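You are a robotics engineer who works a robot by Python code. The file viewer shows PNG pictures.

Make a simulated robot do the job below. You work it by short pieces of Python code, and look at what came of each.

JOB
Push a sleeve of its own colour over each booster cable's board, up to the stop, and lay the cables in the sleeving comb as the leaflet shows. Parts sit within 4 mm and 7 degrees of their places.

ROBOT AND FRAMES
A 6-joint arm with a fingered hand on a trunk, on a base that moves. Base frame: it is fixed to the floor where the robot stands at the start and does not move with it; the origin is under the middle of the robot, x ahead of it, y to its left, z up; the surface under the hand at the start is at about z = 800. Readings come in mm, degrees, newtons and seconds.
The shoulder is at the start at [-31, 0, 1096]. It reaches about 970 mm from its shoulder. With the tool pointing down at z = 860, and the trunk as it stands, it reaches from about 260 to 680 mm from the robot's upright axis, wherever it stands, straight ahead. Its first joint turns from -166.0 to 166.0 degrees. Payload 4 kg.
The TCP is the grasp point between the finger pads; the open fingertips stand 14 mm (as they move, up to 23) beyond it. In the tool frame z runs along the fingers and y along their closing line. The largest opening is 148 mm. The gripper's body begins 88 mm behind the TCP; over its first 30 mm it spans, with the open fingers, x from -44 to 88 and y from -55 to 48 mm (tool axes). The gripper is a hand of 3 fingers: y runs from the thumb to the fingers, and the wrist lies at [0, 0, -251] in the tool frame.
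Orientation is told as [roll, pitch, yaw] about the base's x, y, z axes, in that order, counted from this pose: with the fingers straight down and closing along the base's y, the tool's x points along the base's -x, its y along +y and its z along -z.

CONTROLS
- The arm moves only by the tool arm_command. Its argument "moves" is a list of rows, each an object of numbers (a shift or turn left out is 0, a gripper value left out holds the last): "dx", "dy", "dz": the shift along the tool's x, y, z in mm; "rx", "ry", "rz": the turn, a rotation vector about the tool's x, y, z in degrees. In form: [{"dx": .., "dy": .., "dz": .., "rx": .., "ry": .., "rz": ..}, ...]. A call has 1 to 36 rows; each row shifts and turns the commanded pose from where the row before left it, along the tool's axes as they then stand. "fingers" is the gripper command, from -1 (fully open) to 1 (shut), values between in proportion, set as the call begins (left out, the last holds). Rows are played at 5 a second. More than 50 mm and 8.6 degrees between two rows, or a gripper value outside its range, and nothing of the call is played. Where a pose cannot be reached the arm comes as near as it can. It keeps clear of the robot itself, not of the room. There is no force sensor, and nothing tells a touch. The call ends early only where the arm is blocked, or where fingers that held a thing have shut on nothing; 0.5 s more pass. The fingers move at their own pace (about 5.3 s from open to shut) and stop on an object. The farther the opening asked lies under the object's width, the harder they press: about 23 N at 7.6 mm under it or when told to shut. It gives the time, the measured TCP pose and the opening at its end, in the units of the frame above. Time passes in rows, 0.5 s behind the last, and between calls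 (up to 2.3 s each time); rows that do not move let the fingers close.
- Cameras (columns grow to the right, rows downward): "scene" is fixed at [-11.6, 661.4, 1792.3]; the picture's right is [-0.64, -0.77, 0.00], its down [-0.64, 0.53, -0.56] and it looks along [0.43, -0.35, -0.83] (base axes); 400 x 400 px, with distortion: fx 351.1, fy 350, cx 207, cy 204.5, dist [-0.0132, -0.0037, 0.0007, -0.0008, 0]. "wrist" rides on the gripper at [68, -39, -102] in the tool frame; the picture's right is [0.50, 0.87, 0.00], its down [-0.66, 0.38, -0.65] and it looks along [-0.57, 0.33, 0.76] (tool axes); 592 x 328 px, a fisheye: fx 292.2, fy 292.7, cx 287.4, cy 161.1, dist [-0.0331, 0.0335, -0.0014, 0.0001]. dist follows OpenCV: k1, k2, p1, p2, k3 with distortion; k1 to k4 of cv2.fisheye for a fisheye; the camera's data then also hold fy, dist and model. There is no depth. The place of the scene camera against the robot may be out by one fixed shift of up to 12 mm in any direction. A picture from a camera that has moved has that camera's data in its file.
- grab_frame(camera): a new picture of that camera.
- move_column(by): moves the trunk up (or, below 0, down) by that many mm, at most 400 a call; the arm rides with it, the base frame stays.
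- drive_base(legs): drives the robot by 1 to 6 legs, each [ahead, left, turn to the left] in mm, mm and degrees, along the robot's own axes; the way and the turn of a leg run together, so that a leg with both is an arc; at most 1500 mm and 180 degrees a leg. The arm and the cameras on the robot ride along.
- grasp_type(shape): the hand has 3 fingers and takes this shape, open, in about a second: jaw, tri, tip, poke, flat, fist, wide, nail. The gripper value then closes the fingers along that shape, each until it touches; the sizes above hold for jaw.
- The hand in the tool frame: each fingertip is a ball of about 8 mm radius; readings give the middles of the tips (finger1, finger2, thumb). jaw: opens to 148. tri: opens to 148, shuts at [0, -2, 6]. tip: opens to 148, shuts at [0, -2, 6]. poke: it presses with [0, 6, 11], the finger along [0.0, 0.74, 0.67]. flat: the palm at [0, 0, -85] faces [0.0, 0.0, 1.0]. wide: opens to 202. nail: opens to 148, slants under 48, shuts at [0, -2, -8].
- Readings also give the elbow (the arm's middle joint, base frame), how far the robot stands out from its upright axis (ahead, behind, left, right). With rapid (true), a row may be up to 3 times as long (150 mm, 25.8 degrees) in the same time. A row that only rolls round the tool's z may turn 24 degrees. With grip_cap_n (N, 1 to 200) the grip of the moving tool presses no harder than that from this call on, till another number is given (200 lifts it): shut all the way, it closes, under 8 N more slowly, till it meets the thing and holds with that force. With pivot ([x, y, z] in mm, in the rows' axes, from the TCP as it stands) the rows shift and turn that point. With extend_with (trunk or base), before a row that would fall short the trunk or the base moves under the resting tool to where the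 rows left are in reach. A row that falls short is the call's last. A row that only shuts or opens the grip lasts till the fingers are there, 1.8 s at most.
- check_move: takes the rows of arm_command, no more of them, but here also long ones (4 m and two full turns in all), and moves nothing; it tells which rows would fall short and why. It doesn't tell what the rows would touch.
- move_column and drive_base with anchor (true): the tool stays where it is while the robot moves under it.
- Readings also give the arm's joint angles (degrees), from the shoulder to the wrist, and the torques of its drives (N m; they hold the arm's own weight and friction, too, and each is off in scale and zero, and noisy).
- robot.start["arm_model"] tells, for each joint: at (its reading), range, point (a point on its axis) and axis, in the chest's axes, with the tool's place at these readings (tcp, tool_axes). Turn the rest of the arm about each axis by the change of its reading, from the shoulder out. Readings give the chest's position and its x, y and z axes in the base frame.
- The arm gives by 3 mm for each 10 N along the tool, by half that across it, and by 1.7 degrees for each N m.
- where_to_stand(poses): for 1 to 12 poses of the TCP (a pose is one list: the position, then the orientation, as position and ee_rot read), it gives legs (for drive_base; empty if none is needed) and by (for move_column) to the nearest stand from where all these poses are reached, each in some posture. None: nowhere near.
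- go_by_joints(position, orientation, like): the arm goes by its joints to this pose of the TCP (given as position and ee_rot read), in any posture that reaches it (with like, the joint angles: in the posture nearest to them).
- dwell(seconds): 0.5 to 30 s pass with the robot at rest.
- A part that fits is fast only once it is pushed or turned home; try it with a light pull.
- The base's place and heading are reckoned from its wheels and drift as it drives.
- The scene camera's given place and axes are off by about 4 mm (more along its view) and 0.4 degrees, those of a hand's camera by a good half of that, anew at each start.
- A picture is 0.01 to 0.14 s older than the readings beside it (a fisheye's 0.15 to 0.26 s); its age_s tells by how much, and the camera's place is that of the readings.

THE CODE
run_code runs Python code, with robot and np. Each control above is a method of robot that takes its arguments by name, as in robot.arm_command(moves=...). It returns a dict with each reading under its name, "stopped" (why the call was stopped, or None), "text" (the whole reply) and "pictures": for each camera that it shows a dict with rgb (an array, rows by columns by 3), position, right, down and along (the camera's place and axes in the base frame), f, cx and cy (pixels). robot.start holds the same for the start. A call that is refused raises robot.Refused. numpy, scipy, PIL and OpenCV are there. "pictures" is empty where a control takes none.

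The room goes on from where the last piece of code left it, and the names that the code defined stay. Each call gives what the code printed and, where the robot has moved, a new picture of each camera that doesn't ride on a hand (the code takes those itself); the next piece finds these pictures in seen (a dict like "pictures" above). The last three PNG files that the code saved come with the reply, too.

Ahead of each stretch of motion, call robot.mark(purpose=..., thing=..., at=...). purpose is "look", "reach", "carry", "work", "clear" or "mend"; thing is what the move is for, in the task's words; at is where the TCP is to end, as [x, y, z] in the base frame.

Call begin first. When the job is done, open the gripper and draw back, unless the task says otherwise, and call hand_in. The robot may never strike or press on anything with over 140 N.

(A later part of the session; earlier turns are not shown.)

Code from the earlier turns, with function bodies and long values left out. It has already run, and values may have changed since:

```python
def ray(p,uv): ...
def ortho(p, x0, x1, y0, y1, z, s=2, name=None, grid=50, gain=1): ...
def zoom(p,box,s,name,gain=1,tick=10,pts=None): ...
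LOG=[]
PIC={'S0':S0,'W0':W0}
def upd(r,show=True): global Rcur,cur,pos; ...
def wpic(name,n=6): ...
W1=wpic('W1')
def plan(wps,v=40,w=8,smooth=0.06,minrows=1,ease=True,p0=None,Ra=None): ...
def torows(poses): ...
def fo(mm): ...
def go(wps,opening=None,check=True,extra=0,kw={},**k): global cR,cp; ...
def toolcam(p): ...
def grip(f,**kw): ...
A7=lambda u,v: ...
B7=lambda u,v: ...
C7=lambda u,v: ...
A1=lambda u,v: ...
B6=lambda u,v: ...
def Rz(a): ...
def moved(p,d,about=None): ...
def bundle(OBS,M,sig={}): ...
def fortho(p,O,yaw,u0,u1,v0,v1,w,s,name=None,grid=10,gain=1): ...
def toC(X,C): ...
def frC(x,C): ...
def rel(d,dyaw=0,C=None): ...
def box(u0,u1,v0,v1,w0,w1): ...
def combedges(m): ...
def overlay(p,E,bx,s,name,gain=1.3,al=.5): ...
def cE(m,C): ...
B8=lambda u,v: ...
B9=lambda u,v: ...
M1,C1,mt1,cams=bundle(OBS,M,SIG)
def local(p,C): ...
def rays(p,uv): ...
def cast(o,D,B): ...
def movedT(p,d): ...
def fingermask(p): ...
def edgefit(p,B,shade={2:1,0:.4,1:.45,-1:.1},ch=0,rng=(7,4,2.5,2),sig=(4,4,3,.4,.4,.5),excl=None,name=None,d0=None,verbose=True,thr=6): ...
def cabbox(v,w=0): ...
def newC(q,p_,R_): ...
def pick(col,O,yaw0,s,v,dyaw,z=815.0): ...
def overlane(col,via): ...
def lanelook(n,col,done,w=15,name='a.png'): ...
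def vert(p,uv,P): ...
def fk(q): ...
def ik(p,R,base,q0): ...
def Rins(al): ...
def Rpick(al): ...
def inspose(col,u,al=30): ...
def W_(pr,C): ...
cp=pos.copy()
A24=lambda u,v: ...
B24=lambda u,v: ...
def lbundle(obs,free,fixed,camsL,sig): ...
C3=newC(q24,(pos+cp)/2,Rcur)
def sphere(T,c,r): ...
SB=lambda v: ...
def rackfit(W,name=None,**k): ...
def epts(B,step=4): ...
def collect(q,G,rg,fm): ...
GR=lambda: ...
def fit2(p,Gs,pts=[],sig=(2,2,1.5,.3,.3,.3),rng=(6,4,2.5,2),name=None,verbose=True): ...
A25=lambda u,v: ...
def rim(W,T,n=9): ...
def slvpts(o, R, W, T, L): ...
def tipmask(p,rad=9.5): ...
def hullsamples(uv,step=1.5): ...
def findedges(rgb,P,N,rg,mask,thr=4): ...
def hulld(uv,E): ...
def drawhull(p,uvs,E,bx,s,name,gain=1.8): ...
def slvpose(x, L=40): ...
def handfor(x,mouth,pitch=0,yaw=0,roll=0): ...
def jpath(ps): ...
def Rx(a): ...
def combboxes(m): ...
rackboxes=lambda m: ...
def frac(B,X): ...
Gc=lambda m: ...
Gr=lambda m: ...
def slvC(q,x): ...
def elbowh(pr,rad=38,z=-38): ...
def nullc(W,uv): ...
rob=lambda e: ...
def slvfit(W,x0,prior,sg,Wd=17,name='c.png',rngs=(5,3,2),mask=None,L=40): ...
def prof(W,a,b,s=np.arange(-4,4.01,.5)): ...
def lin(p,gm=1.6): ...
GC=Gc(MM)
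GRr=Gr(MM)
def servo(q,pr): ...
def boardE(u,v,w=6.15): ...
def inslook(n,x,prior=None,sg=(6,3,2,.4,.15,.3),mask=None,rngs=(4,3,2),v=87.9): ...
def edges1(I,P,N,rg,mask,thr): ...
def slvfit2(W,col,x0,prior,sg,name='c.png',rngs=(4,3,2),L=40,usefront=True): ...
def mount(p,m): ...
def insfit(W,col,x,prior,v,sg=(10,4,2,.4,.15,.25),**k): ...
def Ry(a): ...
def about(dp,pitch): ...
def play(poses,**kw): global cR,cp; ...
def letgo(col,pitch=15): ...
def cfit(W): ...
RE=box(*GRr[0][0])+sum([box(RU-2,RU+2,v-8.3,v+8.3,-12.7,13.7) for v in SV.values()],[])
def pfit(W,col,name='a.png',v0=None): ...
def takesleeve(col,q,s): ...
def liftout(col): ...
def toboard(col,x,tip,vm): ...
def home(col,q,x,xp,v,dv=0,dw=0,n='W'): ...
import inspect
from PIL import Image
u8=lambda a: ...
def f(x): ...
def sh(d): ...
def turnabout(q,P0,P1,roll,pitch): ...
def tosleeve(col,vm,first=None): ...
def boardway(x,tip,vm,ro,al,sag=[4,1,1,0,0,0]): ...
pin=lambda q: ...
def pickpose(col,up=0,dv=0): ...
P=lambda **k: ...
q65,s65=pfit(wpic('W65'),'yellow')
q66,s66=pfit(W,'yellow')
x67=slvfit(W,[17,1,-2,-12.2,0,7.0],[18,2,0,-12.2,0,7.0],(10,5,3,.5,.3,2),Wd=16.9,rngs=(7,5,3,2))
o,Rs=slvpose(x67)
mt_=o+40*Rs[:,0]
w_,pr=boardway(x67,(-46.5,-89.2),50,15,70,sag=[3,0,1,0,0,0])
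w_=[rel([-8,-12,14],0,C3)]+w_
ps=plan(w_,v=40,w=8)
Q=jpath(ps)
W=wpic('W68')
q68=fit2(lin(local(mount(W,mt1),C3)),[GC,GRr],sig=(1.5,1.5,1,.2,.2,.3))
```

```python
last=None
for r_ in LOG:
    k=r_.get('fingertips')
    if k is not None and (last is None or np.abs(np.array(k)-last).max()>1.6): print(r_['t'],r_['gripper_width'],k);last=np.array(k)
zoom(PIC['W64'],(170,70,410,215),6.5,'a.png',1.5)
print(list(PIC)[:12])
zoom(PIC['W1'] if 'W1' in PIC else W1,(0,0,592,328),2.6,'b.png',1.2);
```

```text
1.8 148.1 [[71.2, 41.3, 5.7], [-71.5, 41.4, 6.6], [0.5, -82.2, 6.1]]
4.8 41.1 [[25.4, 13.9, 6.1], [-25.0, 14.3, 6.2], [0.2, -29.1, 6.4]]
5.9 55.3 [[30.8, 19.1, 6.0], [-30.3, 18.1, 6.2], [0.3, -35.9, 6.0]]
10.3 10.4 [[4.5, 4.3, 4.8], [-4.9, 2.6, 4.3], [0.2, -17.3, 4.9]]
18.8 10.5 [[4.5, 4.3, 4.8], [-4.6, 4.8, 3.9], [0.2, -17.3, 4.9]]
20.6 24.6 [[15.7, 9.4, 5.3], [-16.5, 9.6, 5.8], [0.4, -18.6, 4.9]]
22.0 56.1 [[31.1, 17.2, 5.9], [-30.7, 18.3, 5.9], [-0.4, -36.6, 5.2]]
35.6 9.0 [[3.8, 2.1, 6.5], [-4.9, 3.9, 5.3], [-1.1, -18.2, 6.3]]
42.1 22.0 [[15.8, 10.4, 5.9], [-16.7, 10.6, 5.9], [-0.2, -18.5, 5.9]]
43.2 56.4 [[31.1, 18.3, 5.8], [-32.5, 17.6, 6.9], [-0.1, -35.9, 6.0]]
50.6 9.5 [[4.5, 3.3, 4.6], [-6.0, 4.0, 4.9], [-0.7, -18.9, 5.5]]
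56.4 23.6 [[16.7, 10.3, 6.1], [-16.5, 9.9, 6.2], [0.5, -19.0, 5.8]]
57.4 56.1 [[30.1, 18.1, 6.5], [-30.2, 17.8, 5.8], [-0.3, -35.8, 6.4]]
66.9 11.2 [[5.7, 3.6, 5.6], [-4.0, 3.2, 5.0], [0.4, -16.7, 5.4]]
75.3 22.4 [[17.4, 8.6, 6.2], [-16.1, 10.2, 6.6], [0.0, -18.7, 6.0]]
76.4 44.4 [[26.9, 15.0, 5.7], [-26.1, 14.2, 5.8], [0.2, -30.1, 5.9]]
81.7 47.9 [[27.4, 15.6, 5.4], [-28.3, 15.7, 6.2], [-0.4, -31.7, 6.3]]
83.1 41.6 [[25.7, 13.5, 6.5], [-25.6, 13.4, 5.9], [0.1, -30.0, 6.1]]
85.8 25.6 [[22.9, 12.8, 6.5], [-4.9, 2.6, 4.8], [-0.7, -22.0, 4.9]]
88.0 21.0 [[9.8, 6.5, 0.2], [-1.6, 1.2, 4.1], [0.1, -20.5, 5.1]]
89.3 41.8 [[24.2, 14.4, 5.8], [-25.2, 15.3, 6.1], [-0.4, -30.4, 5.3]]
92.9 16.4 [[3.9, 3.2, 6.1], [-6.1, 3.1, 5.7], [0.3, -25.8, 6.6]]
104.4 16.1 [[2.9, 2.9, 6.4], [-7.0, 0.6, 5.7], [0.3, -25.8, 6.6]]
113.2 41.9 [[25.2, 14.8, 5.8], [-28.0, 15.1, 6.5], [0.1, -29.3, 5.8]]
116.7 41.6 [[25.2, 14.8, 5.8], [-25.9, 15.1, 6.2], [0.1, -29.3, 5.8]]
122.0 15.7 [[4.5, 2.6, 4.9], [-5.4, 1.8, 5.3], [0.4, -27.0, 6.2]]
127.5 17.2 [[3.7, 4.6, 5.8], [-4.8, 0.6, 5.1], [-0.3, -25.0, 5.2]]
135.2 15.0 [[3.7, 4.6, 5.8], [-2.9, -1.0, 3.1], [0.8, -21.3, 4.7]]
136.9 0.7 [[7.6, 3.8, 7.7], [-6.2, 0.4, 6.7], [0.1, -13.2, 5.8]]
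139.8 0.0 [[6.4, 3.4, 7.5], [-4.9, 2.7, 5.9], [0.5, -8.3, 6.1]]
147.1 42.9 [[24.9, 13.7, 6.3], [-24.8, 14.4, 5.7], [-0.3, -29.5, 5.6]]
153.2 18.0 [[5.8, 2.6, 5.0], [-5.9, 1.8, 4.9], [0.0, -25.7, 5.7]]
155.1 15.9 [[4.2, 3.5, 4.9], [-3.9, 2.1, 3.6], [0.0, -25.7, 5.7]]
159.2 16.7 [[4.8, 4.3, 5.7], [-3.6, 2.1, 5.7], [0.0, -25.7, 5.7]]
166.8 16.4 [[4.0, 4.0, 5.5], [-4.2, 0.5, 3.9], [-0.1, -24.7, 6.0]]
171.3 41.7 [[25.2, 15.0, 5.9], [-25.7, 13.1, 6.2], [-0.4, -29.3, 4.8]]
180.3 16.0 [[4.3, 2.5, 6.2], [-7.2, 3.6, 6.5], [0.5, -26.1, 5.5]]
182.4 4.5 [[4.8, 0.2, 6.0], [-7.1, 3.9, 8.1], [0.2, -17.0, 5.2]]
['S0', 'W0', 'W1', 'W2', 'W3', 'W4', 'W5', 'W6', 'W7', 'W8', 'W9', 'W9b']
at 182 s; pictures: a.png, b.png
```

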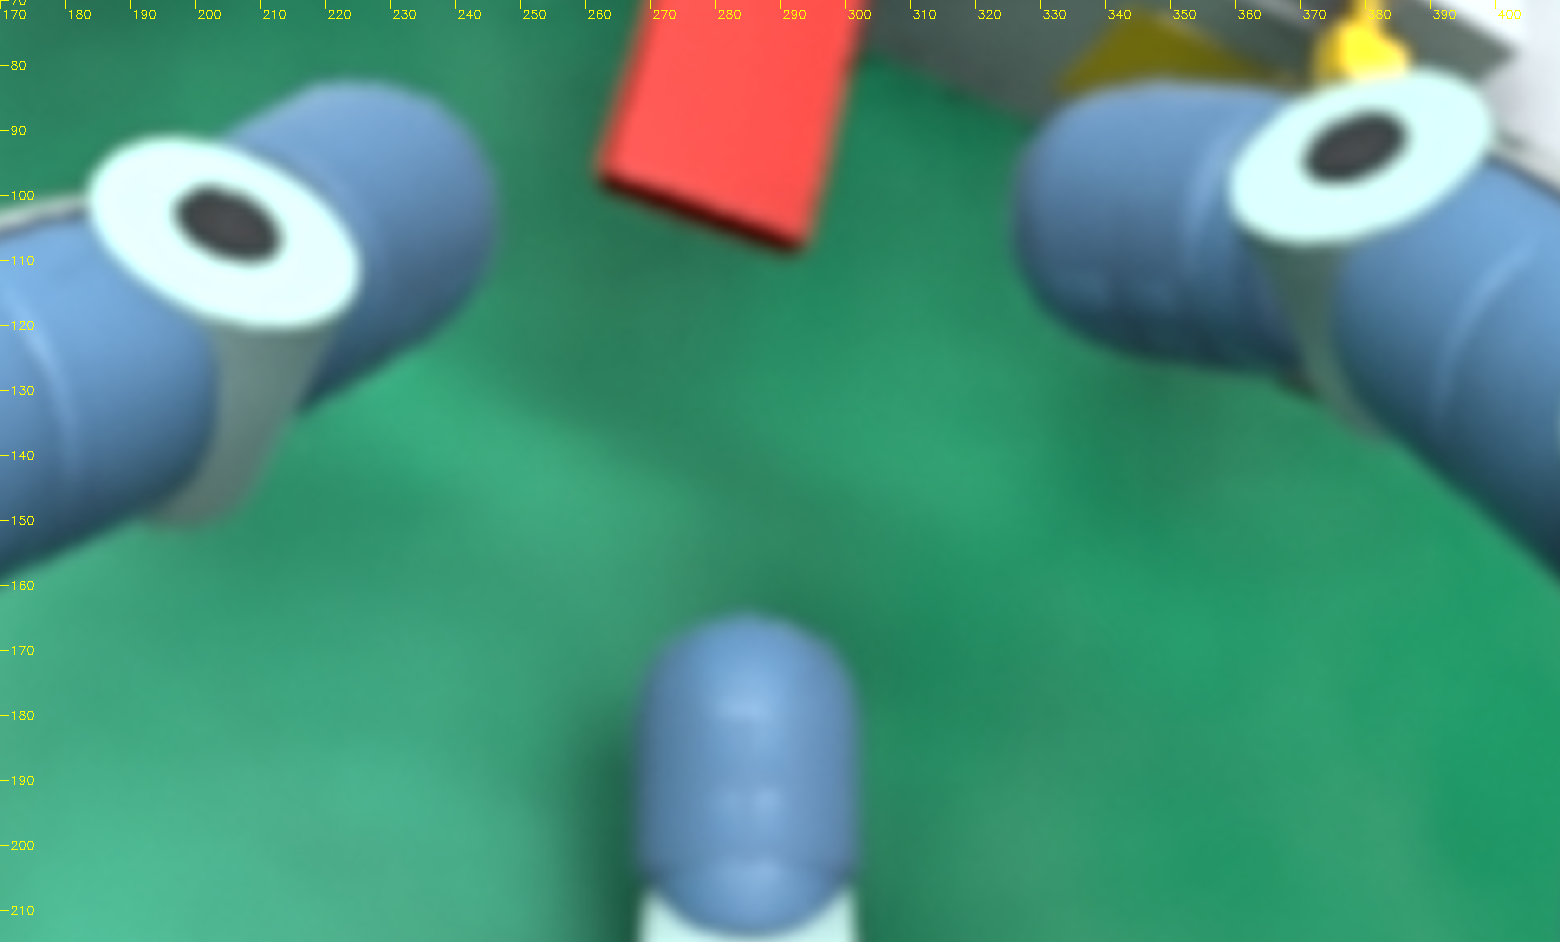

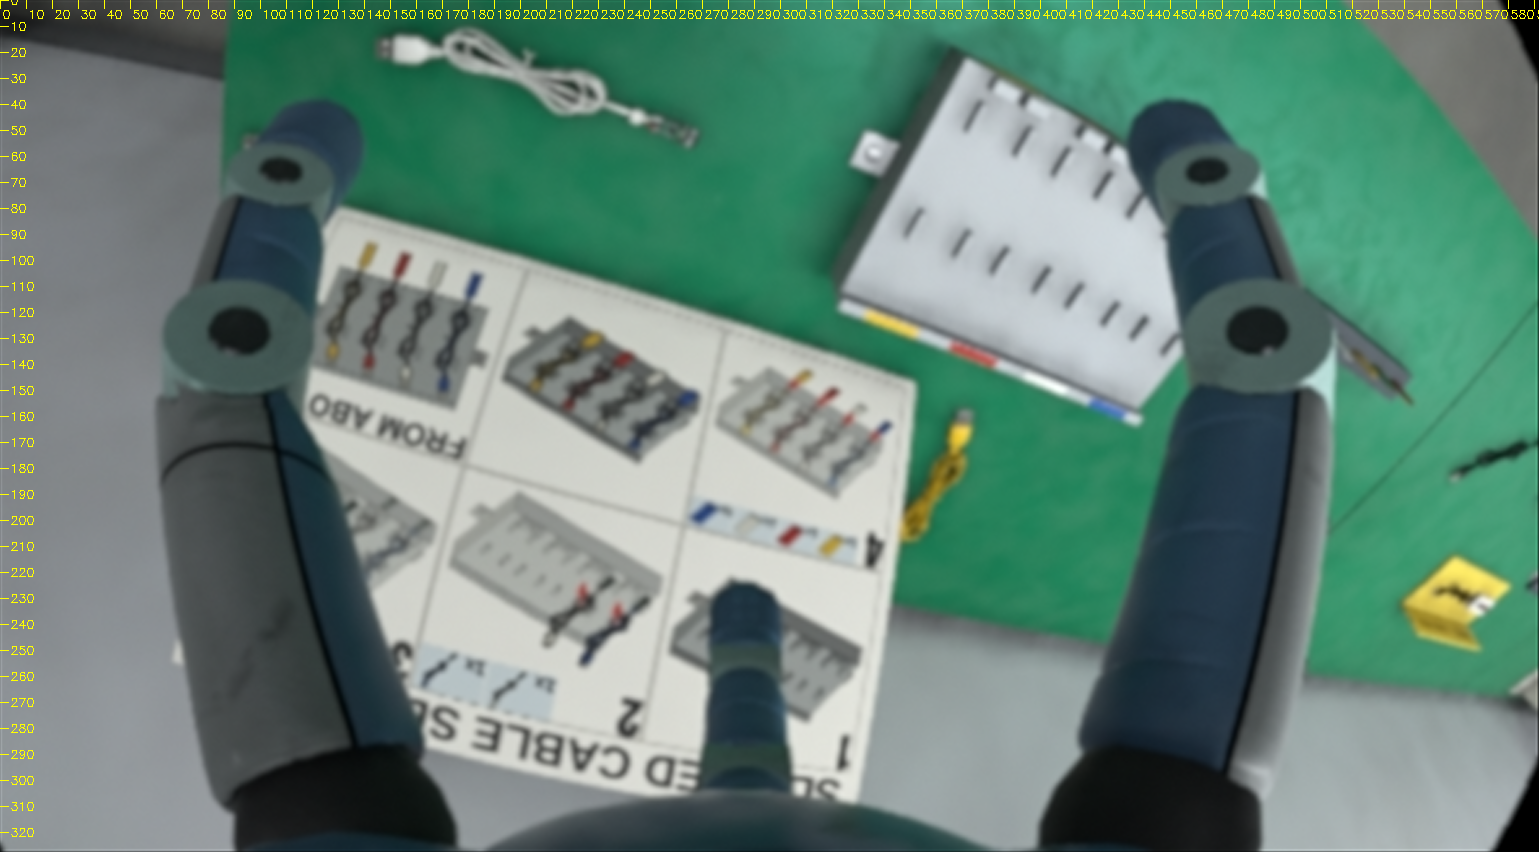

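```python
YS=np.array([-25.3,300.5]);YH=-25.5
Rv=lambda h:Rz(h)@Rins(90)
def tpose(w,off=7.5,c=None,h=None):
    c=YS if c is None else c;R=Rv(YH if h is None else h);return np.r_[c,w]+R@[0,off,0],R
pr=tpose(12);print(pr[0],pr[1].round(2))
tg=servo(q68,pr)
robot.mark(purpose='mend',thing='yellow sleeve',at=[float(a) for a in servo(q68,tpose(-30))[0]])
r=upd(robot.grasp_type(shape='nail'))
r=go([(cp*.55+tg[0]*.45+[0,0,10],servo(q68,(pr[0],Rz(-12)@Rins(103)))[1]),tg],v=5,w=3,opening=38,extra=3)
W=wpic('W69');q69=fit2(lin(local(mount(W,mt1),C3)),[GC,GRr],sig=(1.5,1.5,1,.2,.2,.3));q69['rgb']=W['rgb']
overlay(q69,RE,(0,0,592,328),2.6,'a.png',1.2,.35)
ortho(q69,-60,30,260,350,-30,10,'b.png',10,1.);
```

```text
[-28.52883323 293.73061037  12.        ] [[ 0.9  -0.43  0.  ]
 [-0.43 -0.9  -0.  ]
 [ 0.    0.   -1.  ]]
{'stopped': None, 't': 183.3, 'position': [428.8, 635.5, 883.2], 'ee_rot': [-0.1, -25.8, -171.3], 'gripper_width': 137.0, 'fingertips': [[67.8, 39.5, 7.5], [-67.2, 38.7, 8.6], [0.3, -79.6, 7.6]], 'joint angles': [-1.0, 38.8, 0.0, 85.9, -3.9, 72.0, 83.7], 'joint torques': [-0.05, -14.14, 0.38, -6.94, 0.13, 0.38, -0.12], 'robot x, y, heading': [-15.7, 647.9, -0.4]}
{'stopped': None, 't': 187.7, 'position': [368.6, 625.0, 846.2], 'ee_rot': [-0.5, 0.0, 162.8], 'gripper_width': 37.7, 'fingertips': [[22.9, 13.0, -7.1], [-23.5, 13.3, -7.0], [0.1, -26.7, -8.4]], 'joint angles': [2.9, 23.0, 0.0, 122.8, 2.0, 25.2, 101.9], 'joint torques': [0.03, -10.27, 0.34, -5.23, 0.16, -0.03, -0.13], 'robot x, y, heading': [-15.7, 647.9, -0.4]}
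rows 20 err [0.  0.9 0.4] [0.3 0.1 0.4]
fit n [26, 50] mad 0.25 d [-0.18  0.31  1.8  -0.01 -0.07  0.35] tcp [-28.21 293.23  13.21] rot [ -0.52   0.07 154.76] sd [0.14 0.32 0.31 0.11 0.21 0.06]
at 188 s; pictures: scene, a.png, b.png
```

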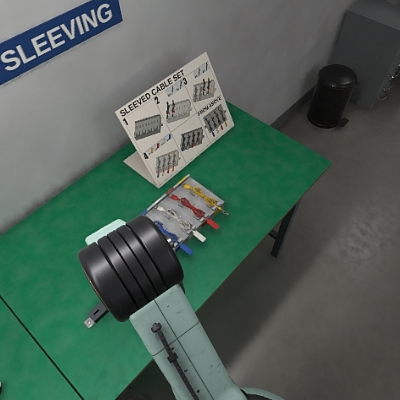

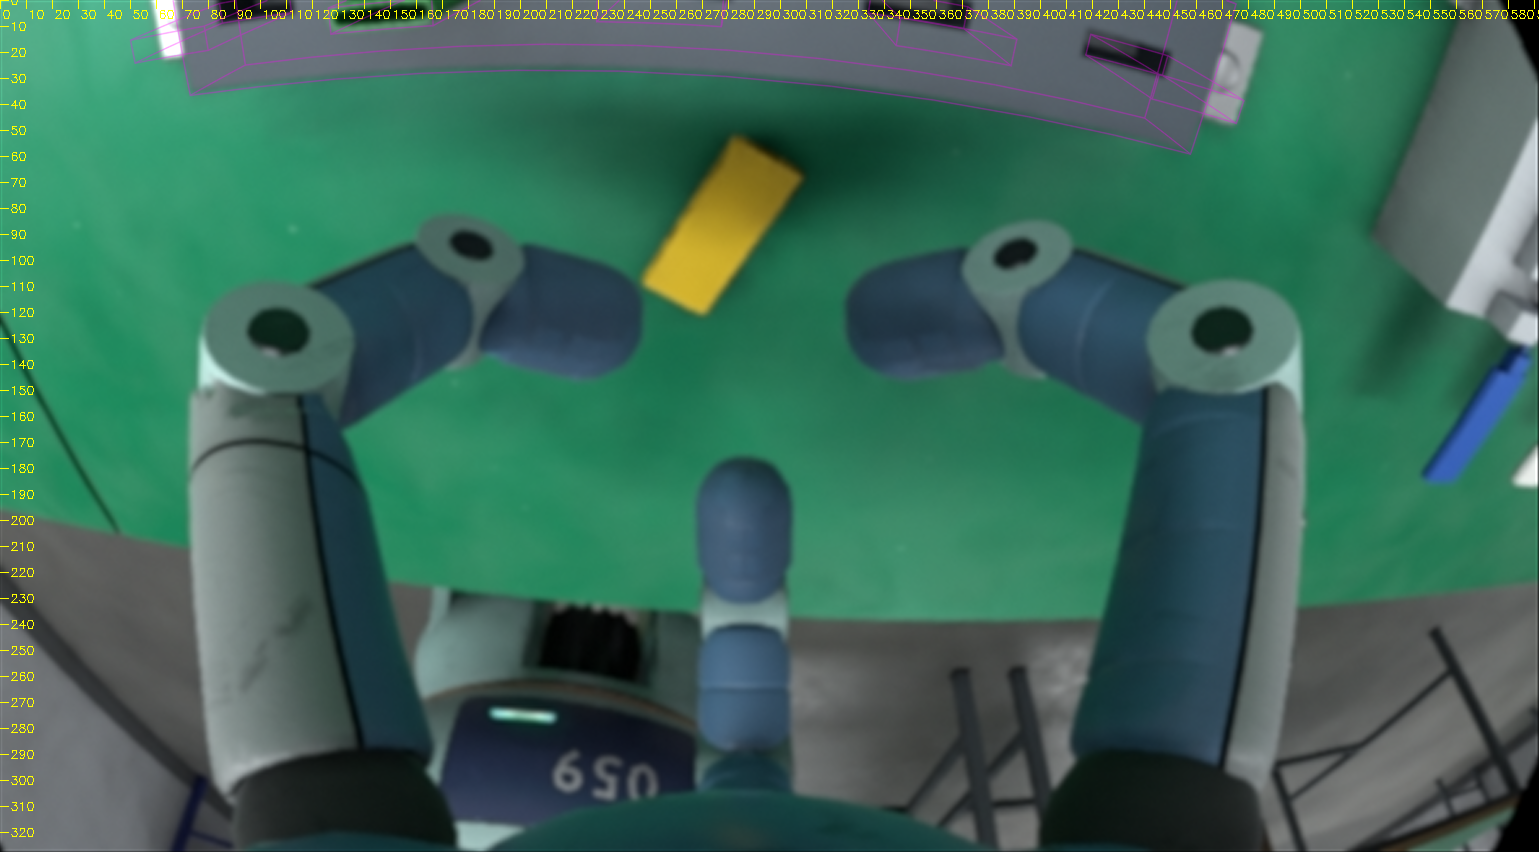

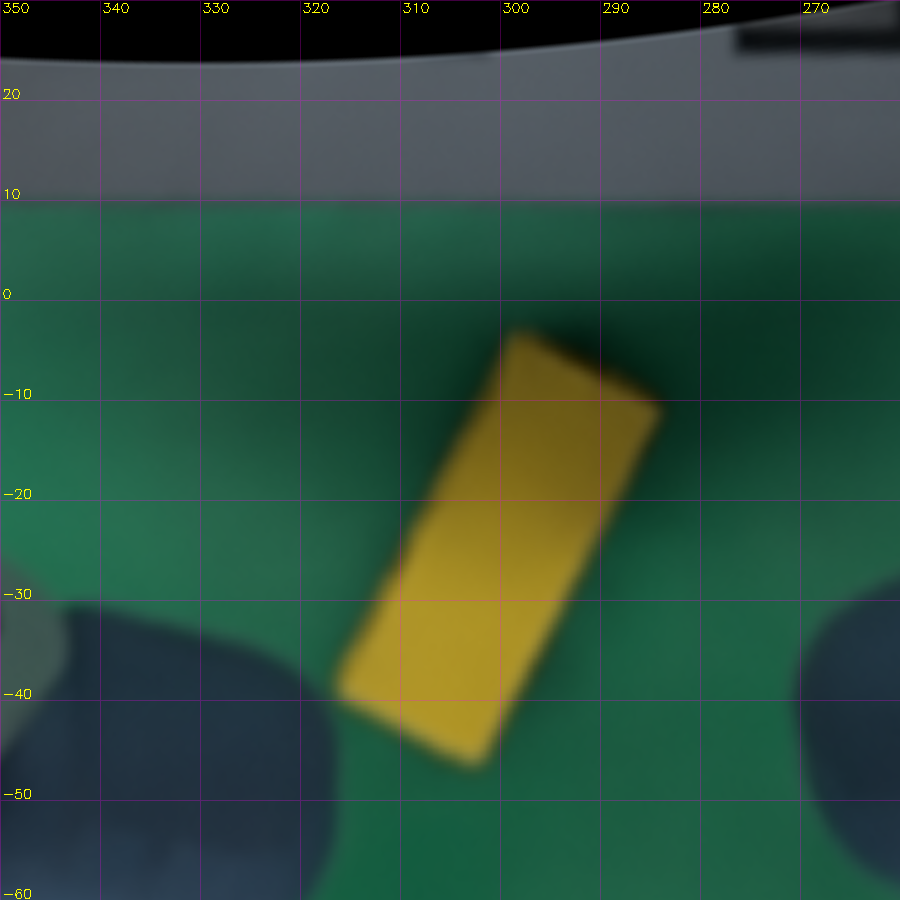

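```python
T=toolcam(mount(W,mt1))
def hit(uv,n,off):
    d=ray(T,uv);o=T['position'];return o+d*(off-o@n)/(d@n)
e1=np.array([.866,.5,0]);n1=np.array([.5,-.866,0]);et=np.array([0,-1.,0]);nt=np.array([1.,0,0])
for nm,uv,n,e,off in (('th kn',(181.3,94),nt,et,8),('th kn edge',(160.5,92),nt,et,8),('th el',(107,127.3),nt,et,9),('th el edge',(77,128),nt,et,9),('f1 kn',(390.5,97.2),n1,e1,8),('f1 kn edge',(412.5,95),n1,e1,8),('f1 el',(470.3,127),n1,e1,9),('f1 el edge',(500.5,128),n1,e1,9)):
    X=hit(uv,n,off);print(nm,'r',round(X@e,1),'z',round(X[2],1))
zoom(W,(150,70,420,240),5.8,'a.png',1.6);
```

```text
th kn r 48.5 z -13.5
th kn edge r 55.3 z -17.6
th el r 62.1 z -44.7
th el edge r 69.3 z -49.6
f1 kn r 46.1 z -13.9
f1 kn edge r 53.4 z -18.1
f1 el r 62.1 z -44.5
f1 el edge r 69.3 z -49.6
at 188 s; pictures: a.png
```

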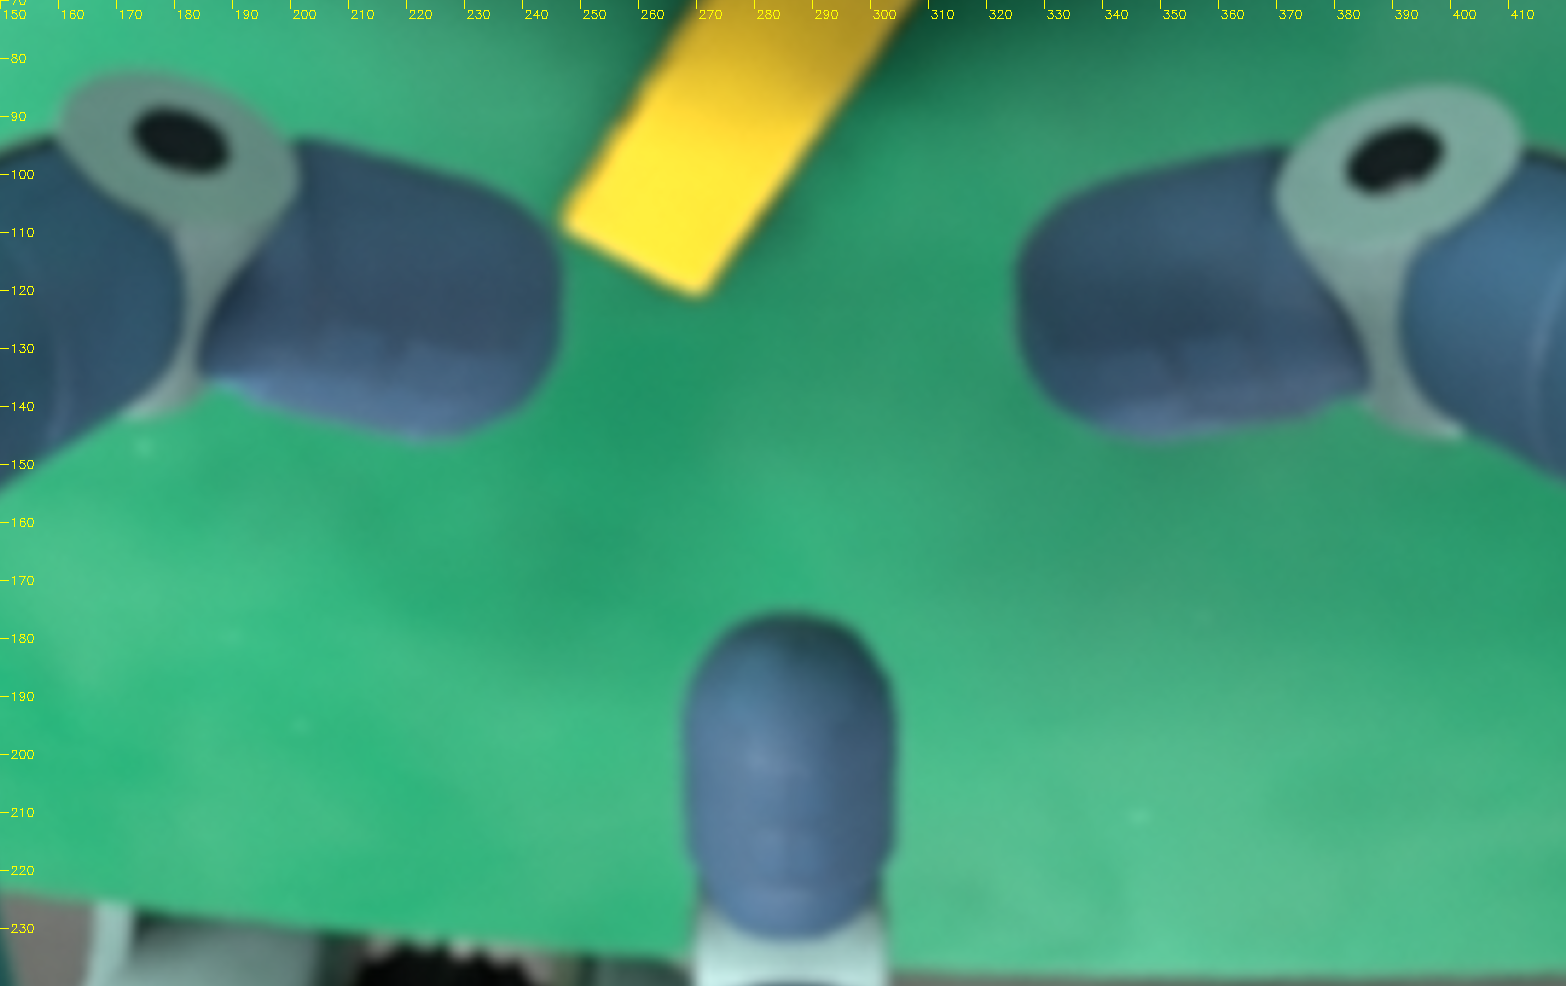

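```python
YS=np.array([-25.2,300.3])
tg=servo(q69,tpose(-30.5))
r=go([(tg[0]+[0,0,8],tg[1]),tg],v=6,extra=3)
def tlook(n):
    W=wpic(n);q=fit2(movedT(lin(local(mount(W,mt1),C3)),np.array([0,.5,1.5,0,0,.35])),[GC,GRr],sig=(1.5,1.5,1.5,.2,.2,.3));q['rgb']=W['rgb']
    overlay(q,RE,(0,0,592,328),2.6,'a.png',1.3,.35)
    ortho(q,-60,20,260,340,-30,10,'b.png',10,1.3);return q
q70=tlook('W70')
```

```text
{'stopped': None, 't': 190.2, 'position': [368.9, 623.1, 802.2], 'ee_rot': [0.3, 0.0, 162.4], 'gripper_width': 37.7, 'fingertips': [[22.9, 13.0, -7.1], [-23.5, 13.3, -7.0], [0.1, -26.7, -8.4]], 'joint angles': [2.5, 29.3, 0.0, 122.5, 0.3, 19.3, 104.4], 'joint torques': [0.08, -11.51, 0.53, -4.23, 0.18, -0.05, -0.13], 'robot x, y, heading': [-15.7, 647.9, -0.4]}
rows 12 err [ 0.6 -1.3  0.1] [-0.   0.1  0.3]
fit n [0, 39] mad 0.18 d [-0.87  0.87 -0.09  0.38 -0.   -0.23] tcp [-28.88 292.36 -31.18] rot [ -0.04  -0.16 154.13] sd [0.13 0.44 0.33 0.31 0.2  0.11]
at 190 s; pictures: scene, a.png, b.png
```

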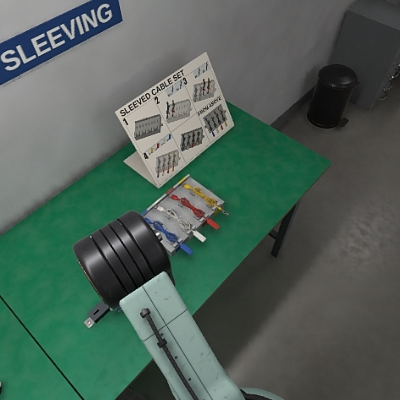

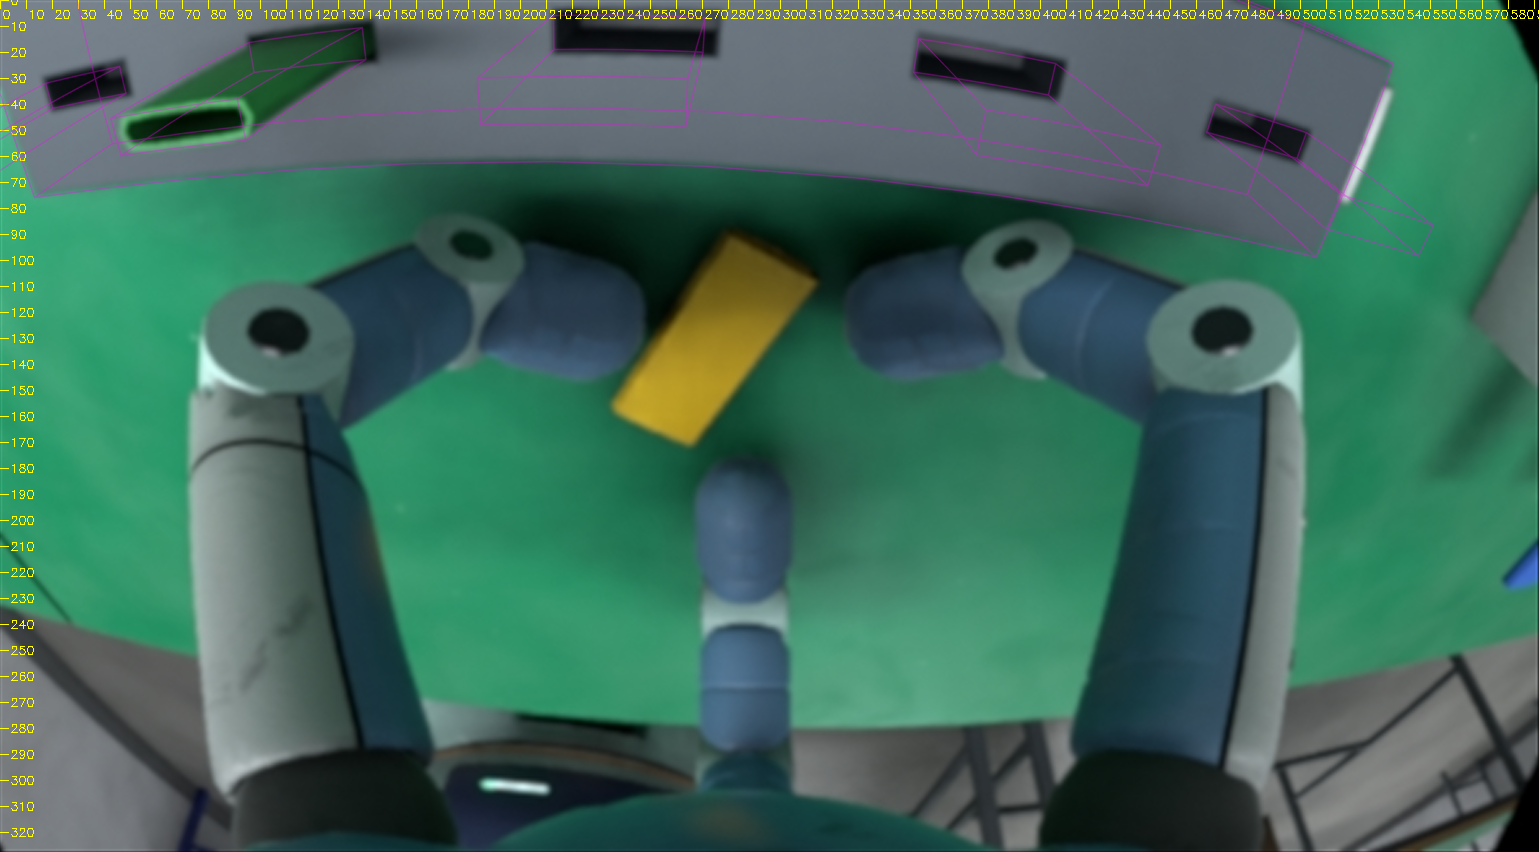

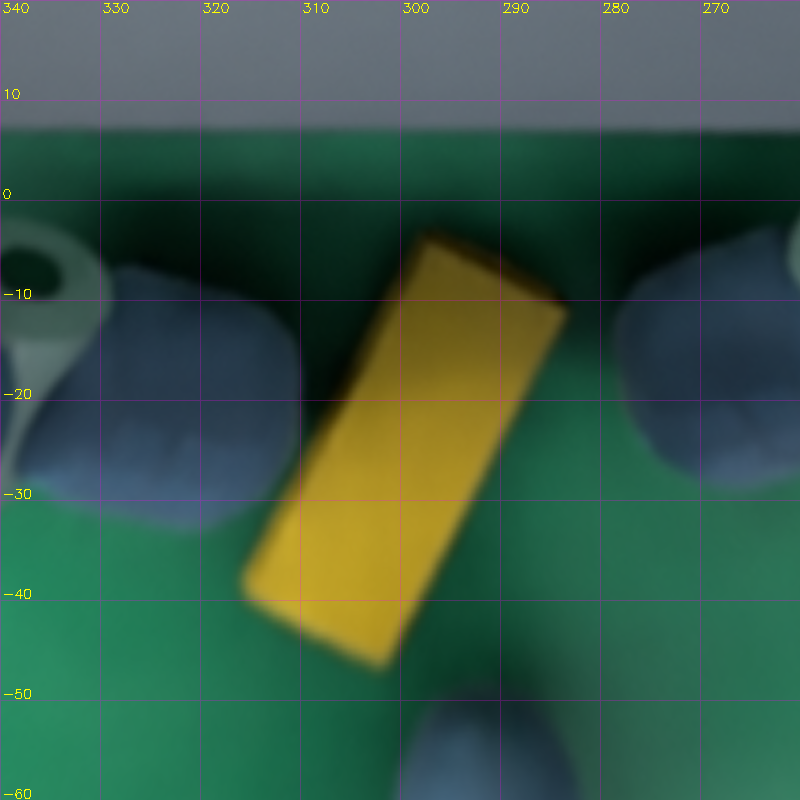

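```python
r=go([rel([0,0,-4],0,C3)],v=1.5,extra=2,ease=False)
q71=tlook('W71')
```

```text
{'stopped': None, 't': 191.5, 'position': [367.2, 624.6, 799.6], 'ee_rot': [0.3, 0.0, 162.4], 'gripper_width': 38.4, 'fingertips': [[23.3, 14.0, -8.1], [-23.5, 13.3, -7.0], [0.1, -26.7, -8.4]], 'joint angles': [2.5, 29.6, 0.0, 122.5, 0.2, 18.9, 104.4], 'joint torques': [0.15, -10.44, 0.55, -3.47, 0.23, -0.21, -0.17], 'robot x, y, heading': [-15.7, 647.9, -0.4]}
rows 5 err [-1.1  0.2  1.5] [-0.   0.1  0.3]
fit n [0, 42] mad 0.22 d [ 0.14 -0.37  0.33  0.3  -0.01 -0.22] tcp [-29.33 292.85 -33.37] rot [  0.03  -0.12 154.14] sd [0.14 0.42 0.36 0.3  0.19 0.11]
at 192 s; pictures: scene, a.png, b.png
```

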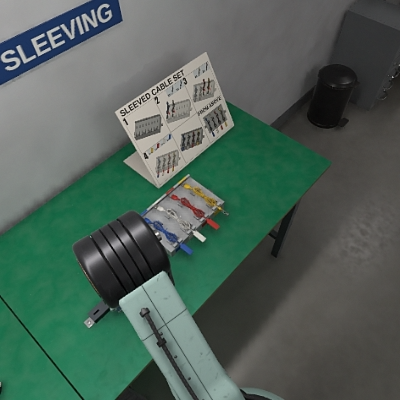

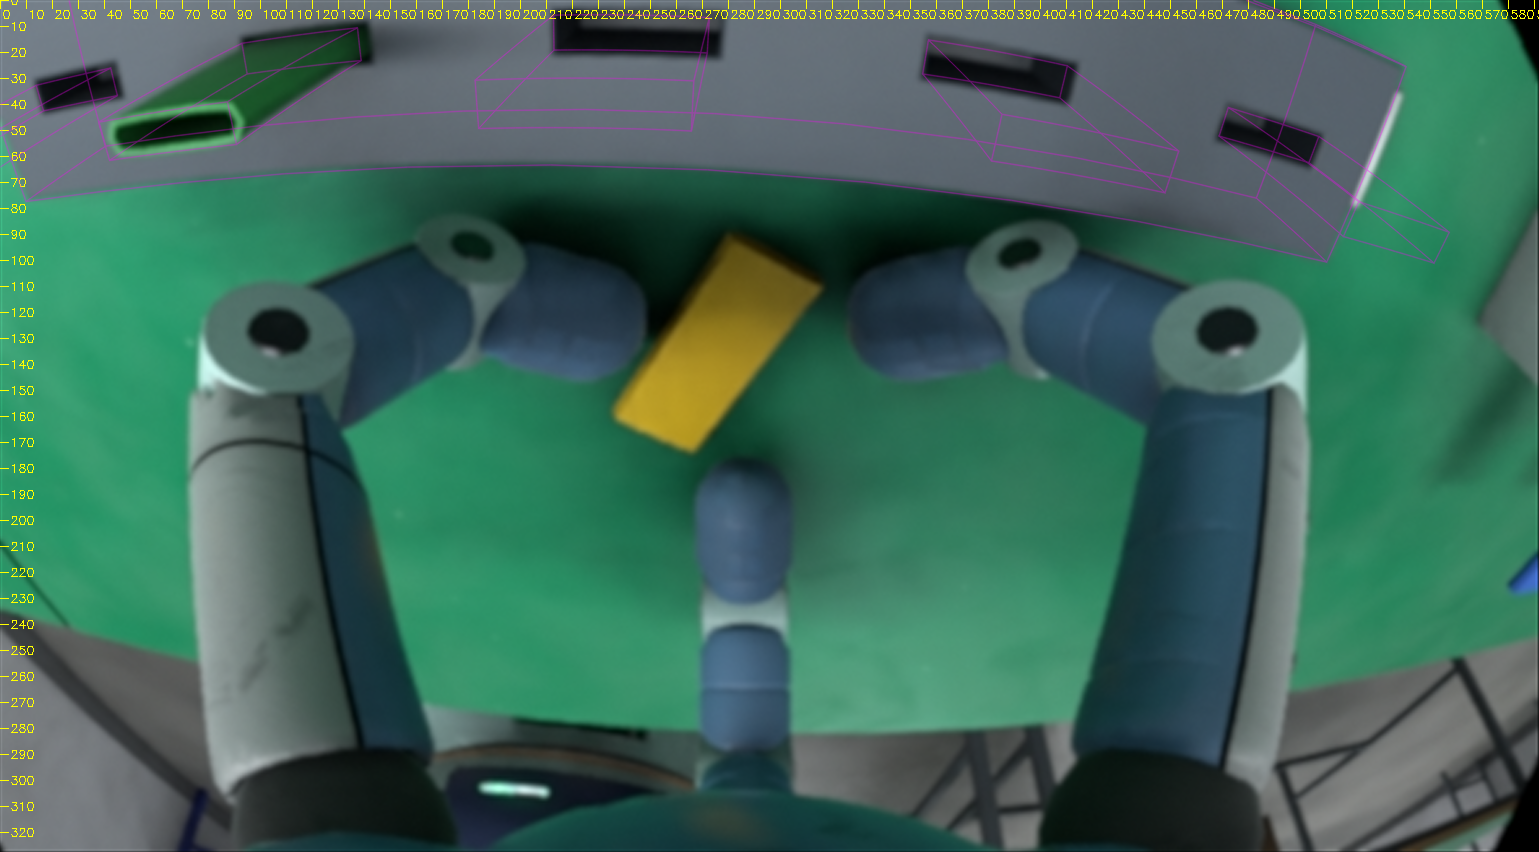

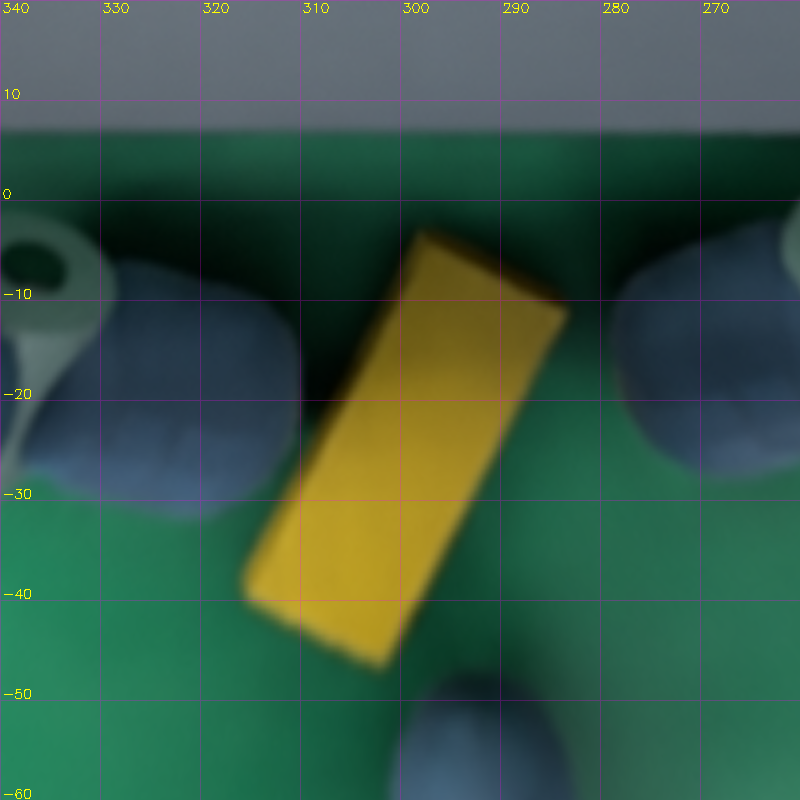

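```python
r=upd(robot.arm_command(moves=[{'dx':0}]*12,fingers=1,grip_cap_n=5))
q72=tlook('W72');zoom(PIC['W72'],(190,60,380,230),6,'c.png',1.6);
```

```text
{'stopped': None, 't': 195.3, 'position': [366.9, 624.5, 799.5], 'ee_rot': [0.2, 0.0, 162.4], 'gripper_width': 18.6, 'fingertips': [[11.2, 8.9, -8.9], [-11.8, 8.3, -8.7], [0.0, -19.7, -8.3]], 'joint angles': [2.5, 29.6, 0.0, 122.5, 0.4, 18.9, 104.2], 'joint torques': [-0.36, -10.44, 0.35, -3.65, 0.22, -0.3, -0.12], 'robot x, y, heading': [-15.7, 647.9, -0.4]}
fit n [0, 46] mad 0.23 d [ 0.15 -0.25  0.33  0.24  0.01 -0.25] tcp [-29.64 292.92 -33.47] rot [ -0.01  -0.12 154.11] sd [0.17 0.43 0.42 0.35 0.19 0.12]
at 195 s; pictures: scene, a.png, b.png, c.png
```

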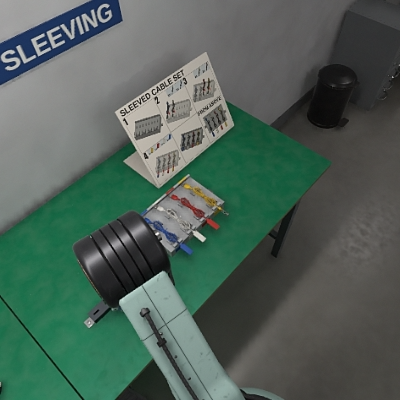

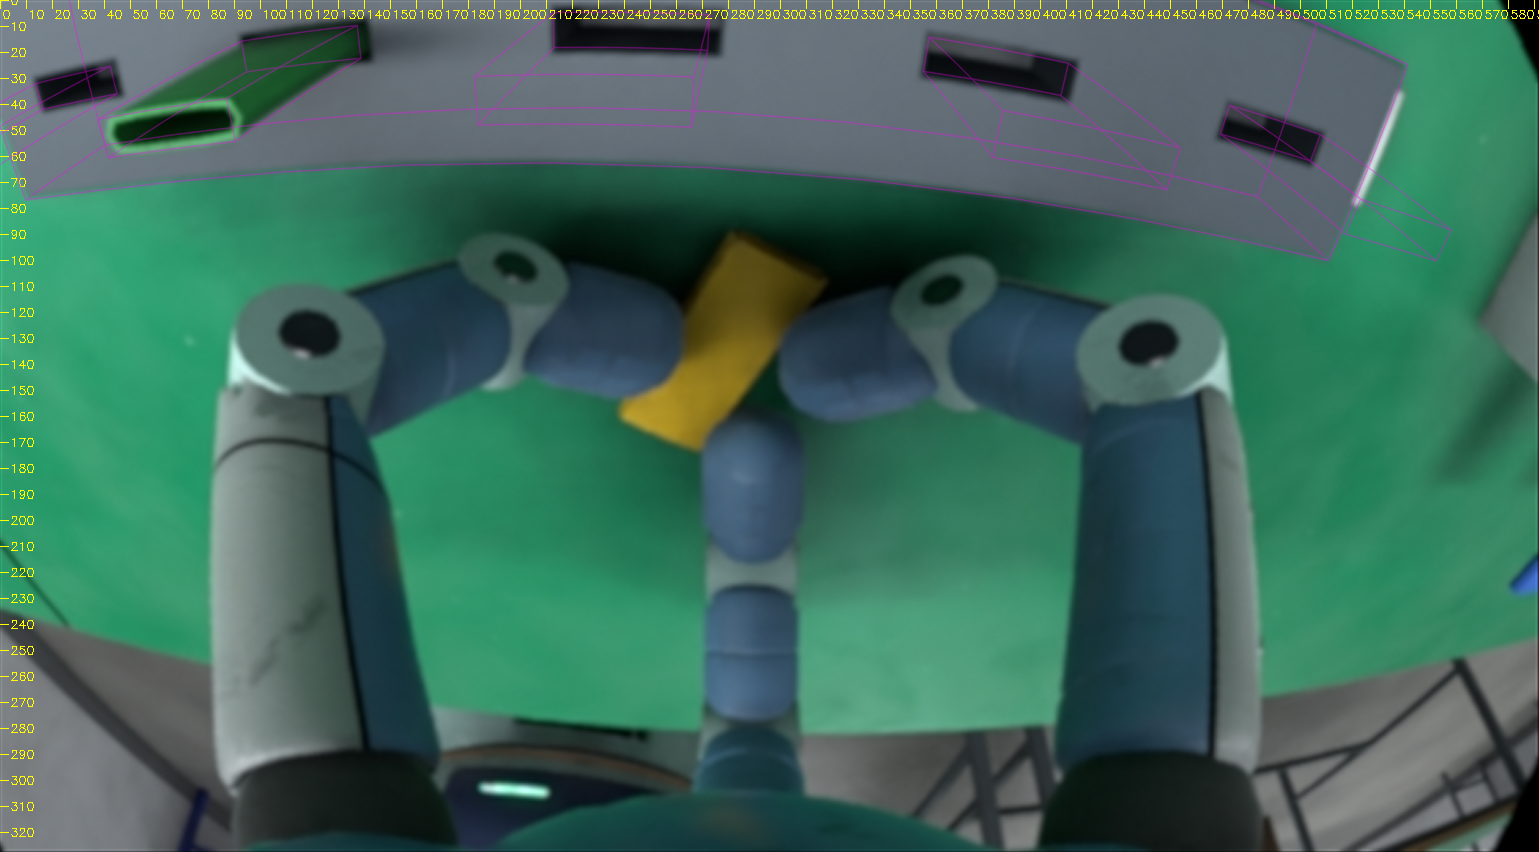

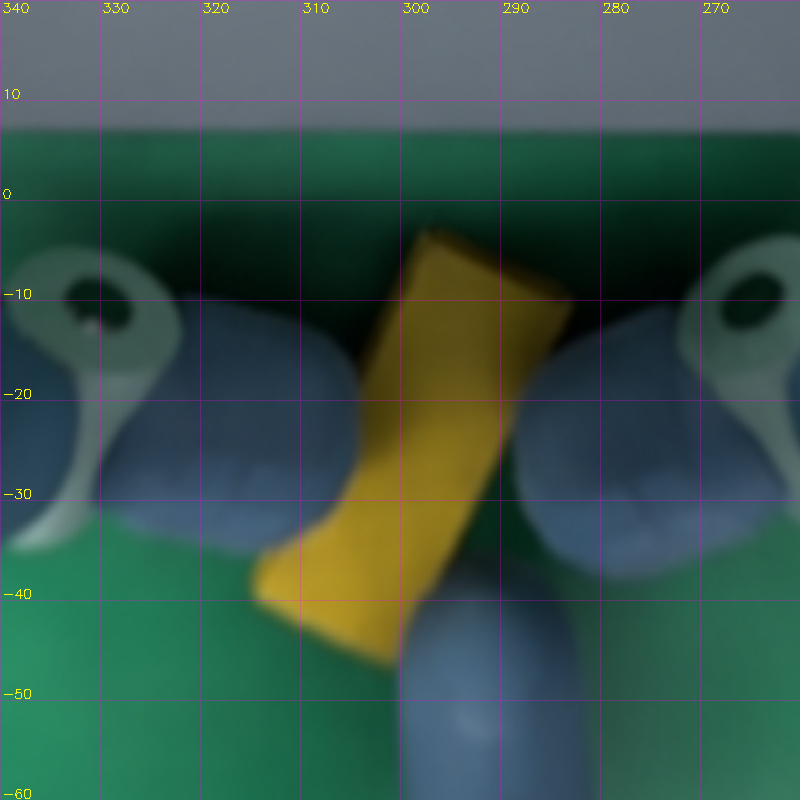

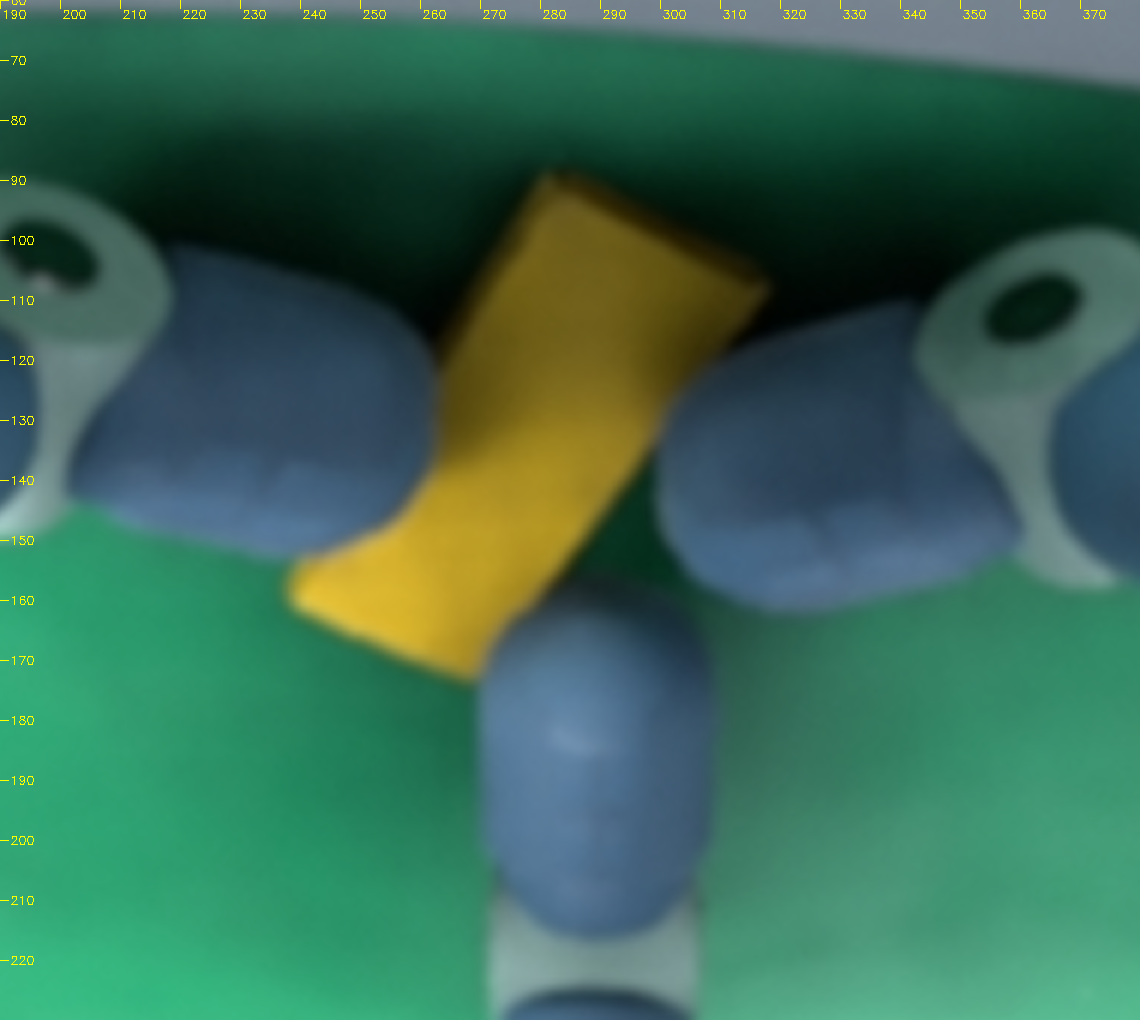

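```python
r=play([rel([0,0,a],0,C3) for a in (3,9,9,9)])
q73=tlook('W73');Image.fromarray(np.hstack([zoom(PIC[n],(210,70,350,200),5.5,None,1.6) for n in('W72','W73')])).save('c.png')
```

```text
{'stopped': None, 't': 196.2, 'position': [367.9, 625.2, 807.2], 'ee_rot': [0.3, 0.0, 162.4], 'gripper_width': 17.3, 'fingertips': [[11.9, 8.1, -9.4], [-11.3, 8.3, -8.3], [-0.1, -20.7, -7.2]], 'joint angles': [2.5, 28.5, 0.0, 122.7, 0.2, 19.8, 104.4], 'joint torques': [0.11, -10.81, 0.43, -4.55, 0.17, 0.01, -0.12], 'robot x, y, heading': [-15.7, 647.9, -0.4]}
fit n [0, 52] mad 0.25 d [-0.98 -1.16  0.09  0.69 -0.01 -0.32] tcp [-29.67 292.56 -26.  ] rot [ -0.33  -0.29 154.04] sd [0.08 0.47 0.28 0.29 0.19 0.08]
at 196 s; pictures: scene, a.png, b.png, c.png
```

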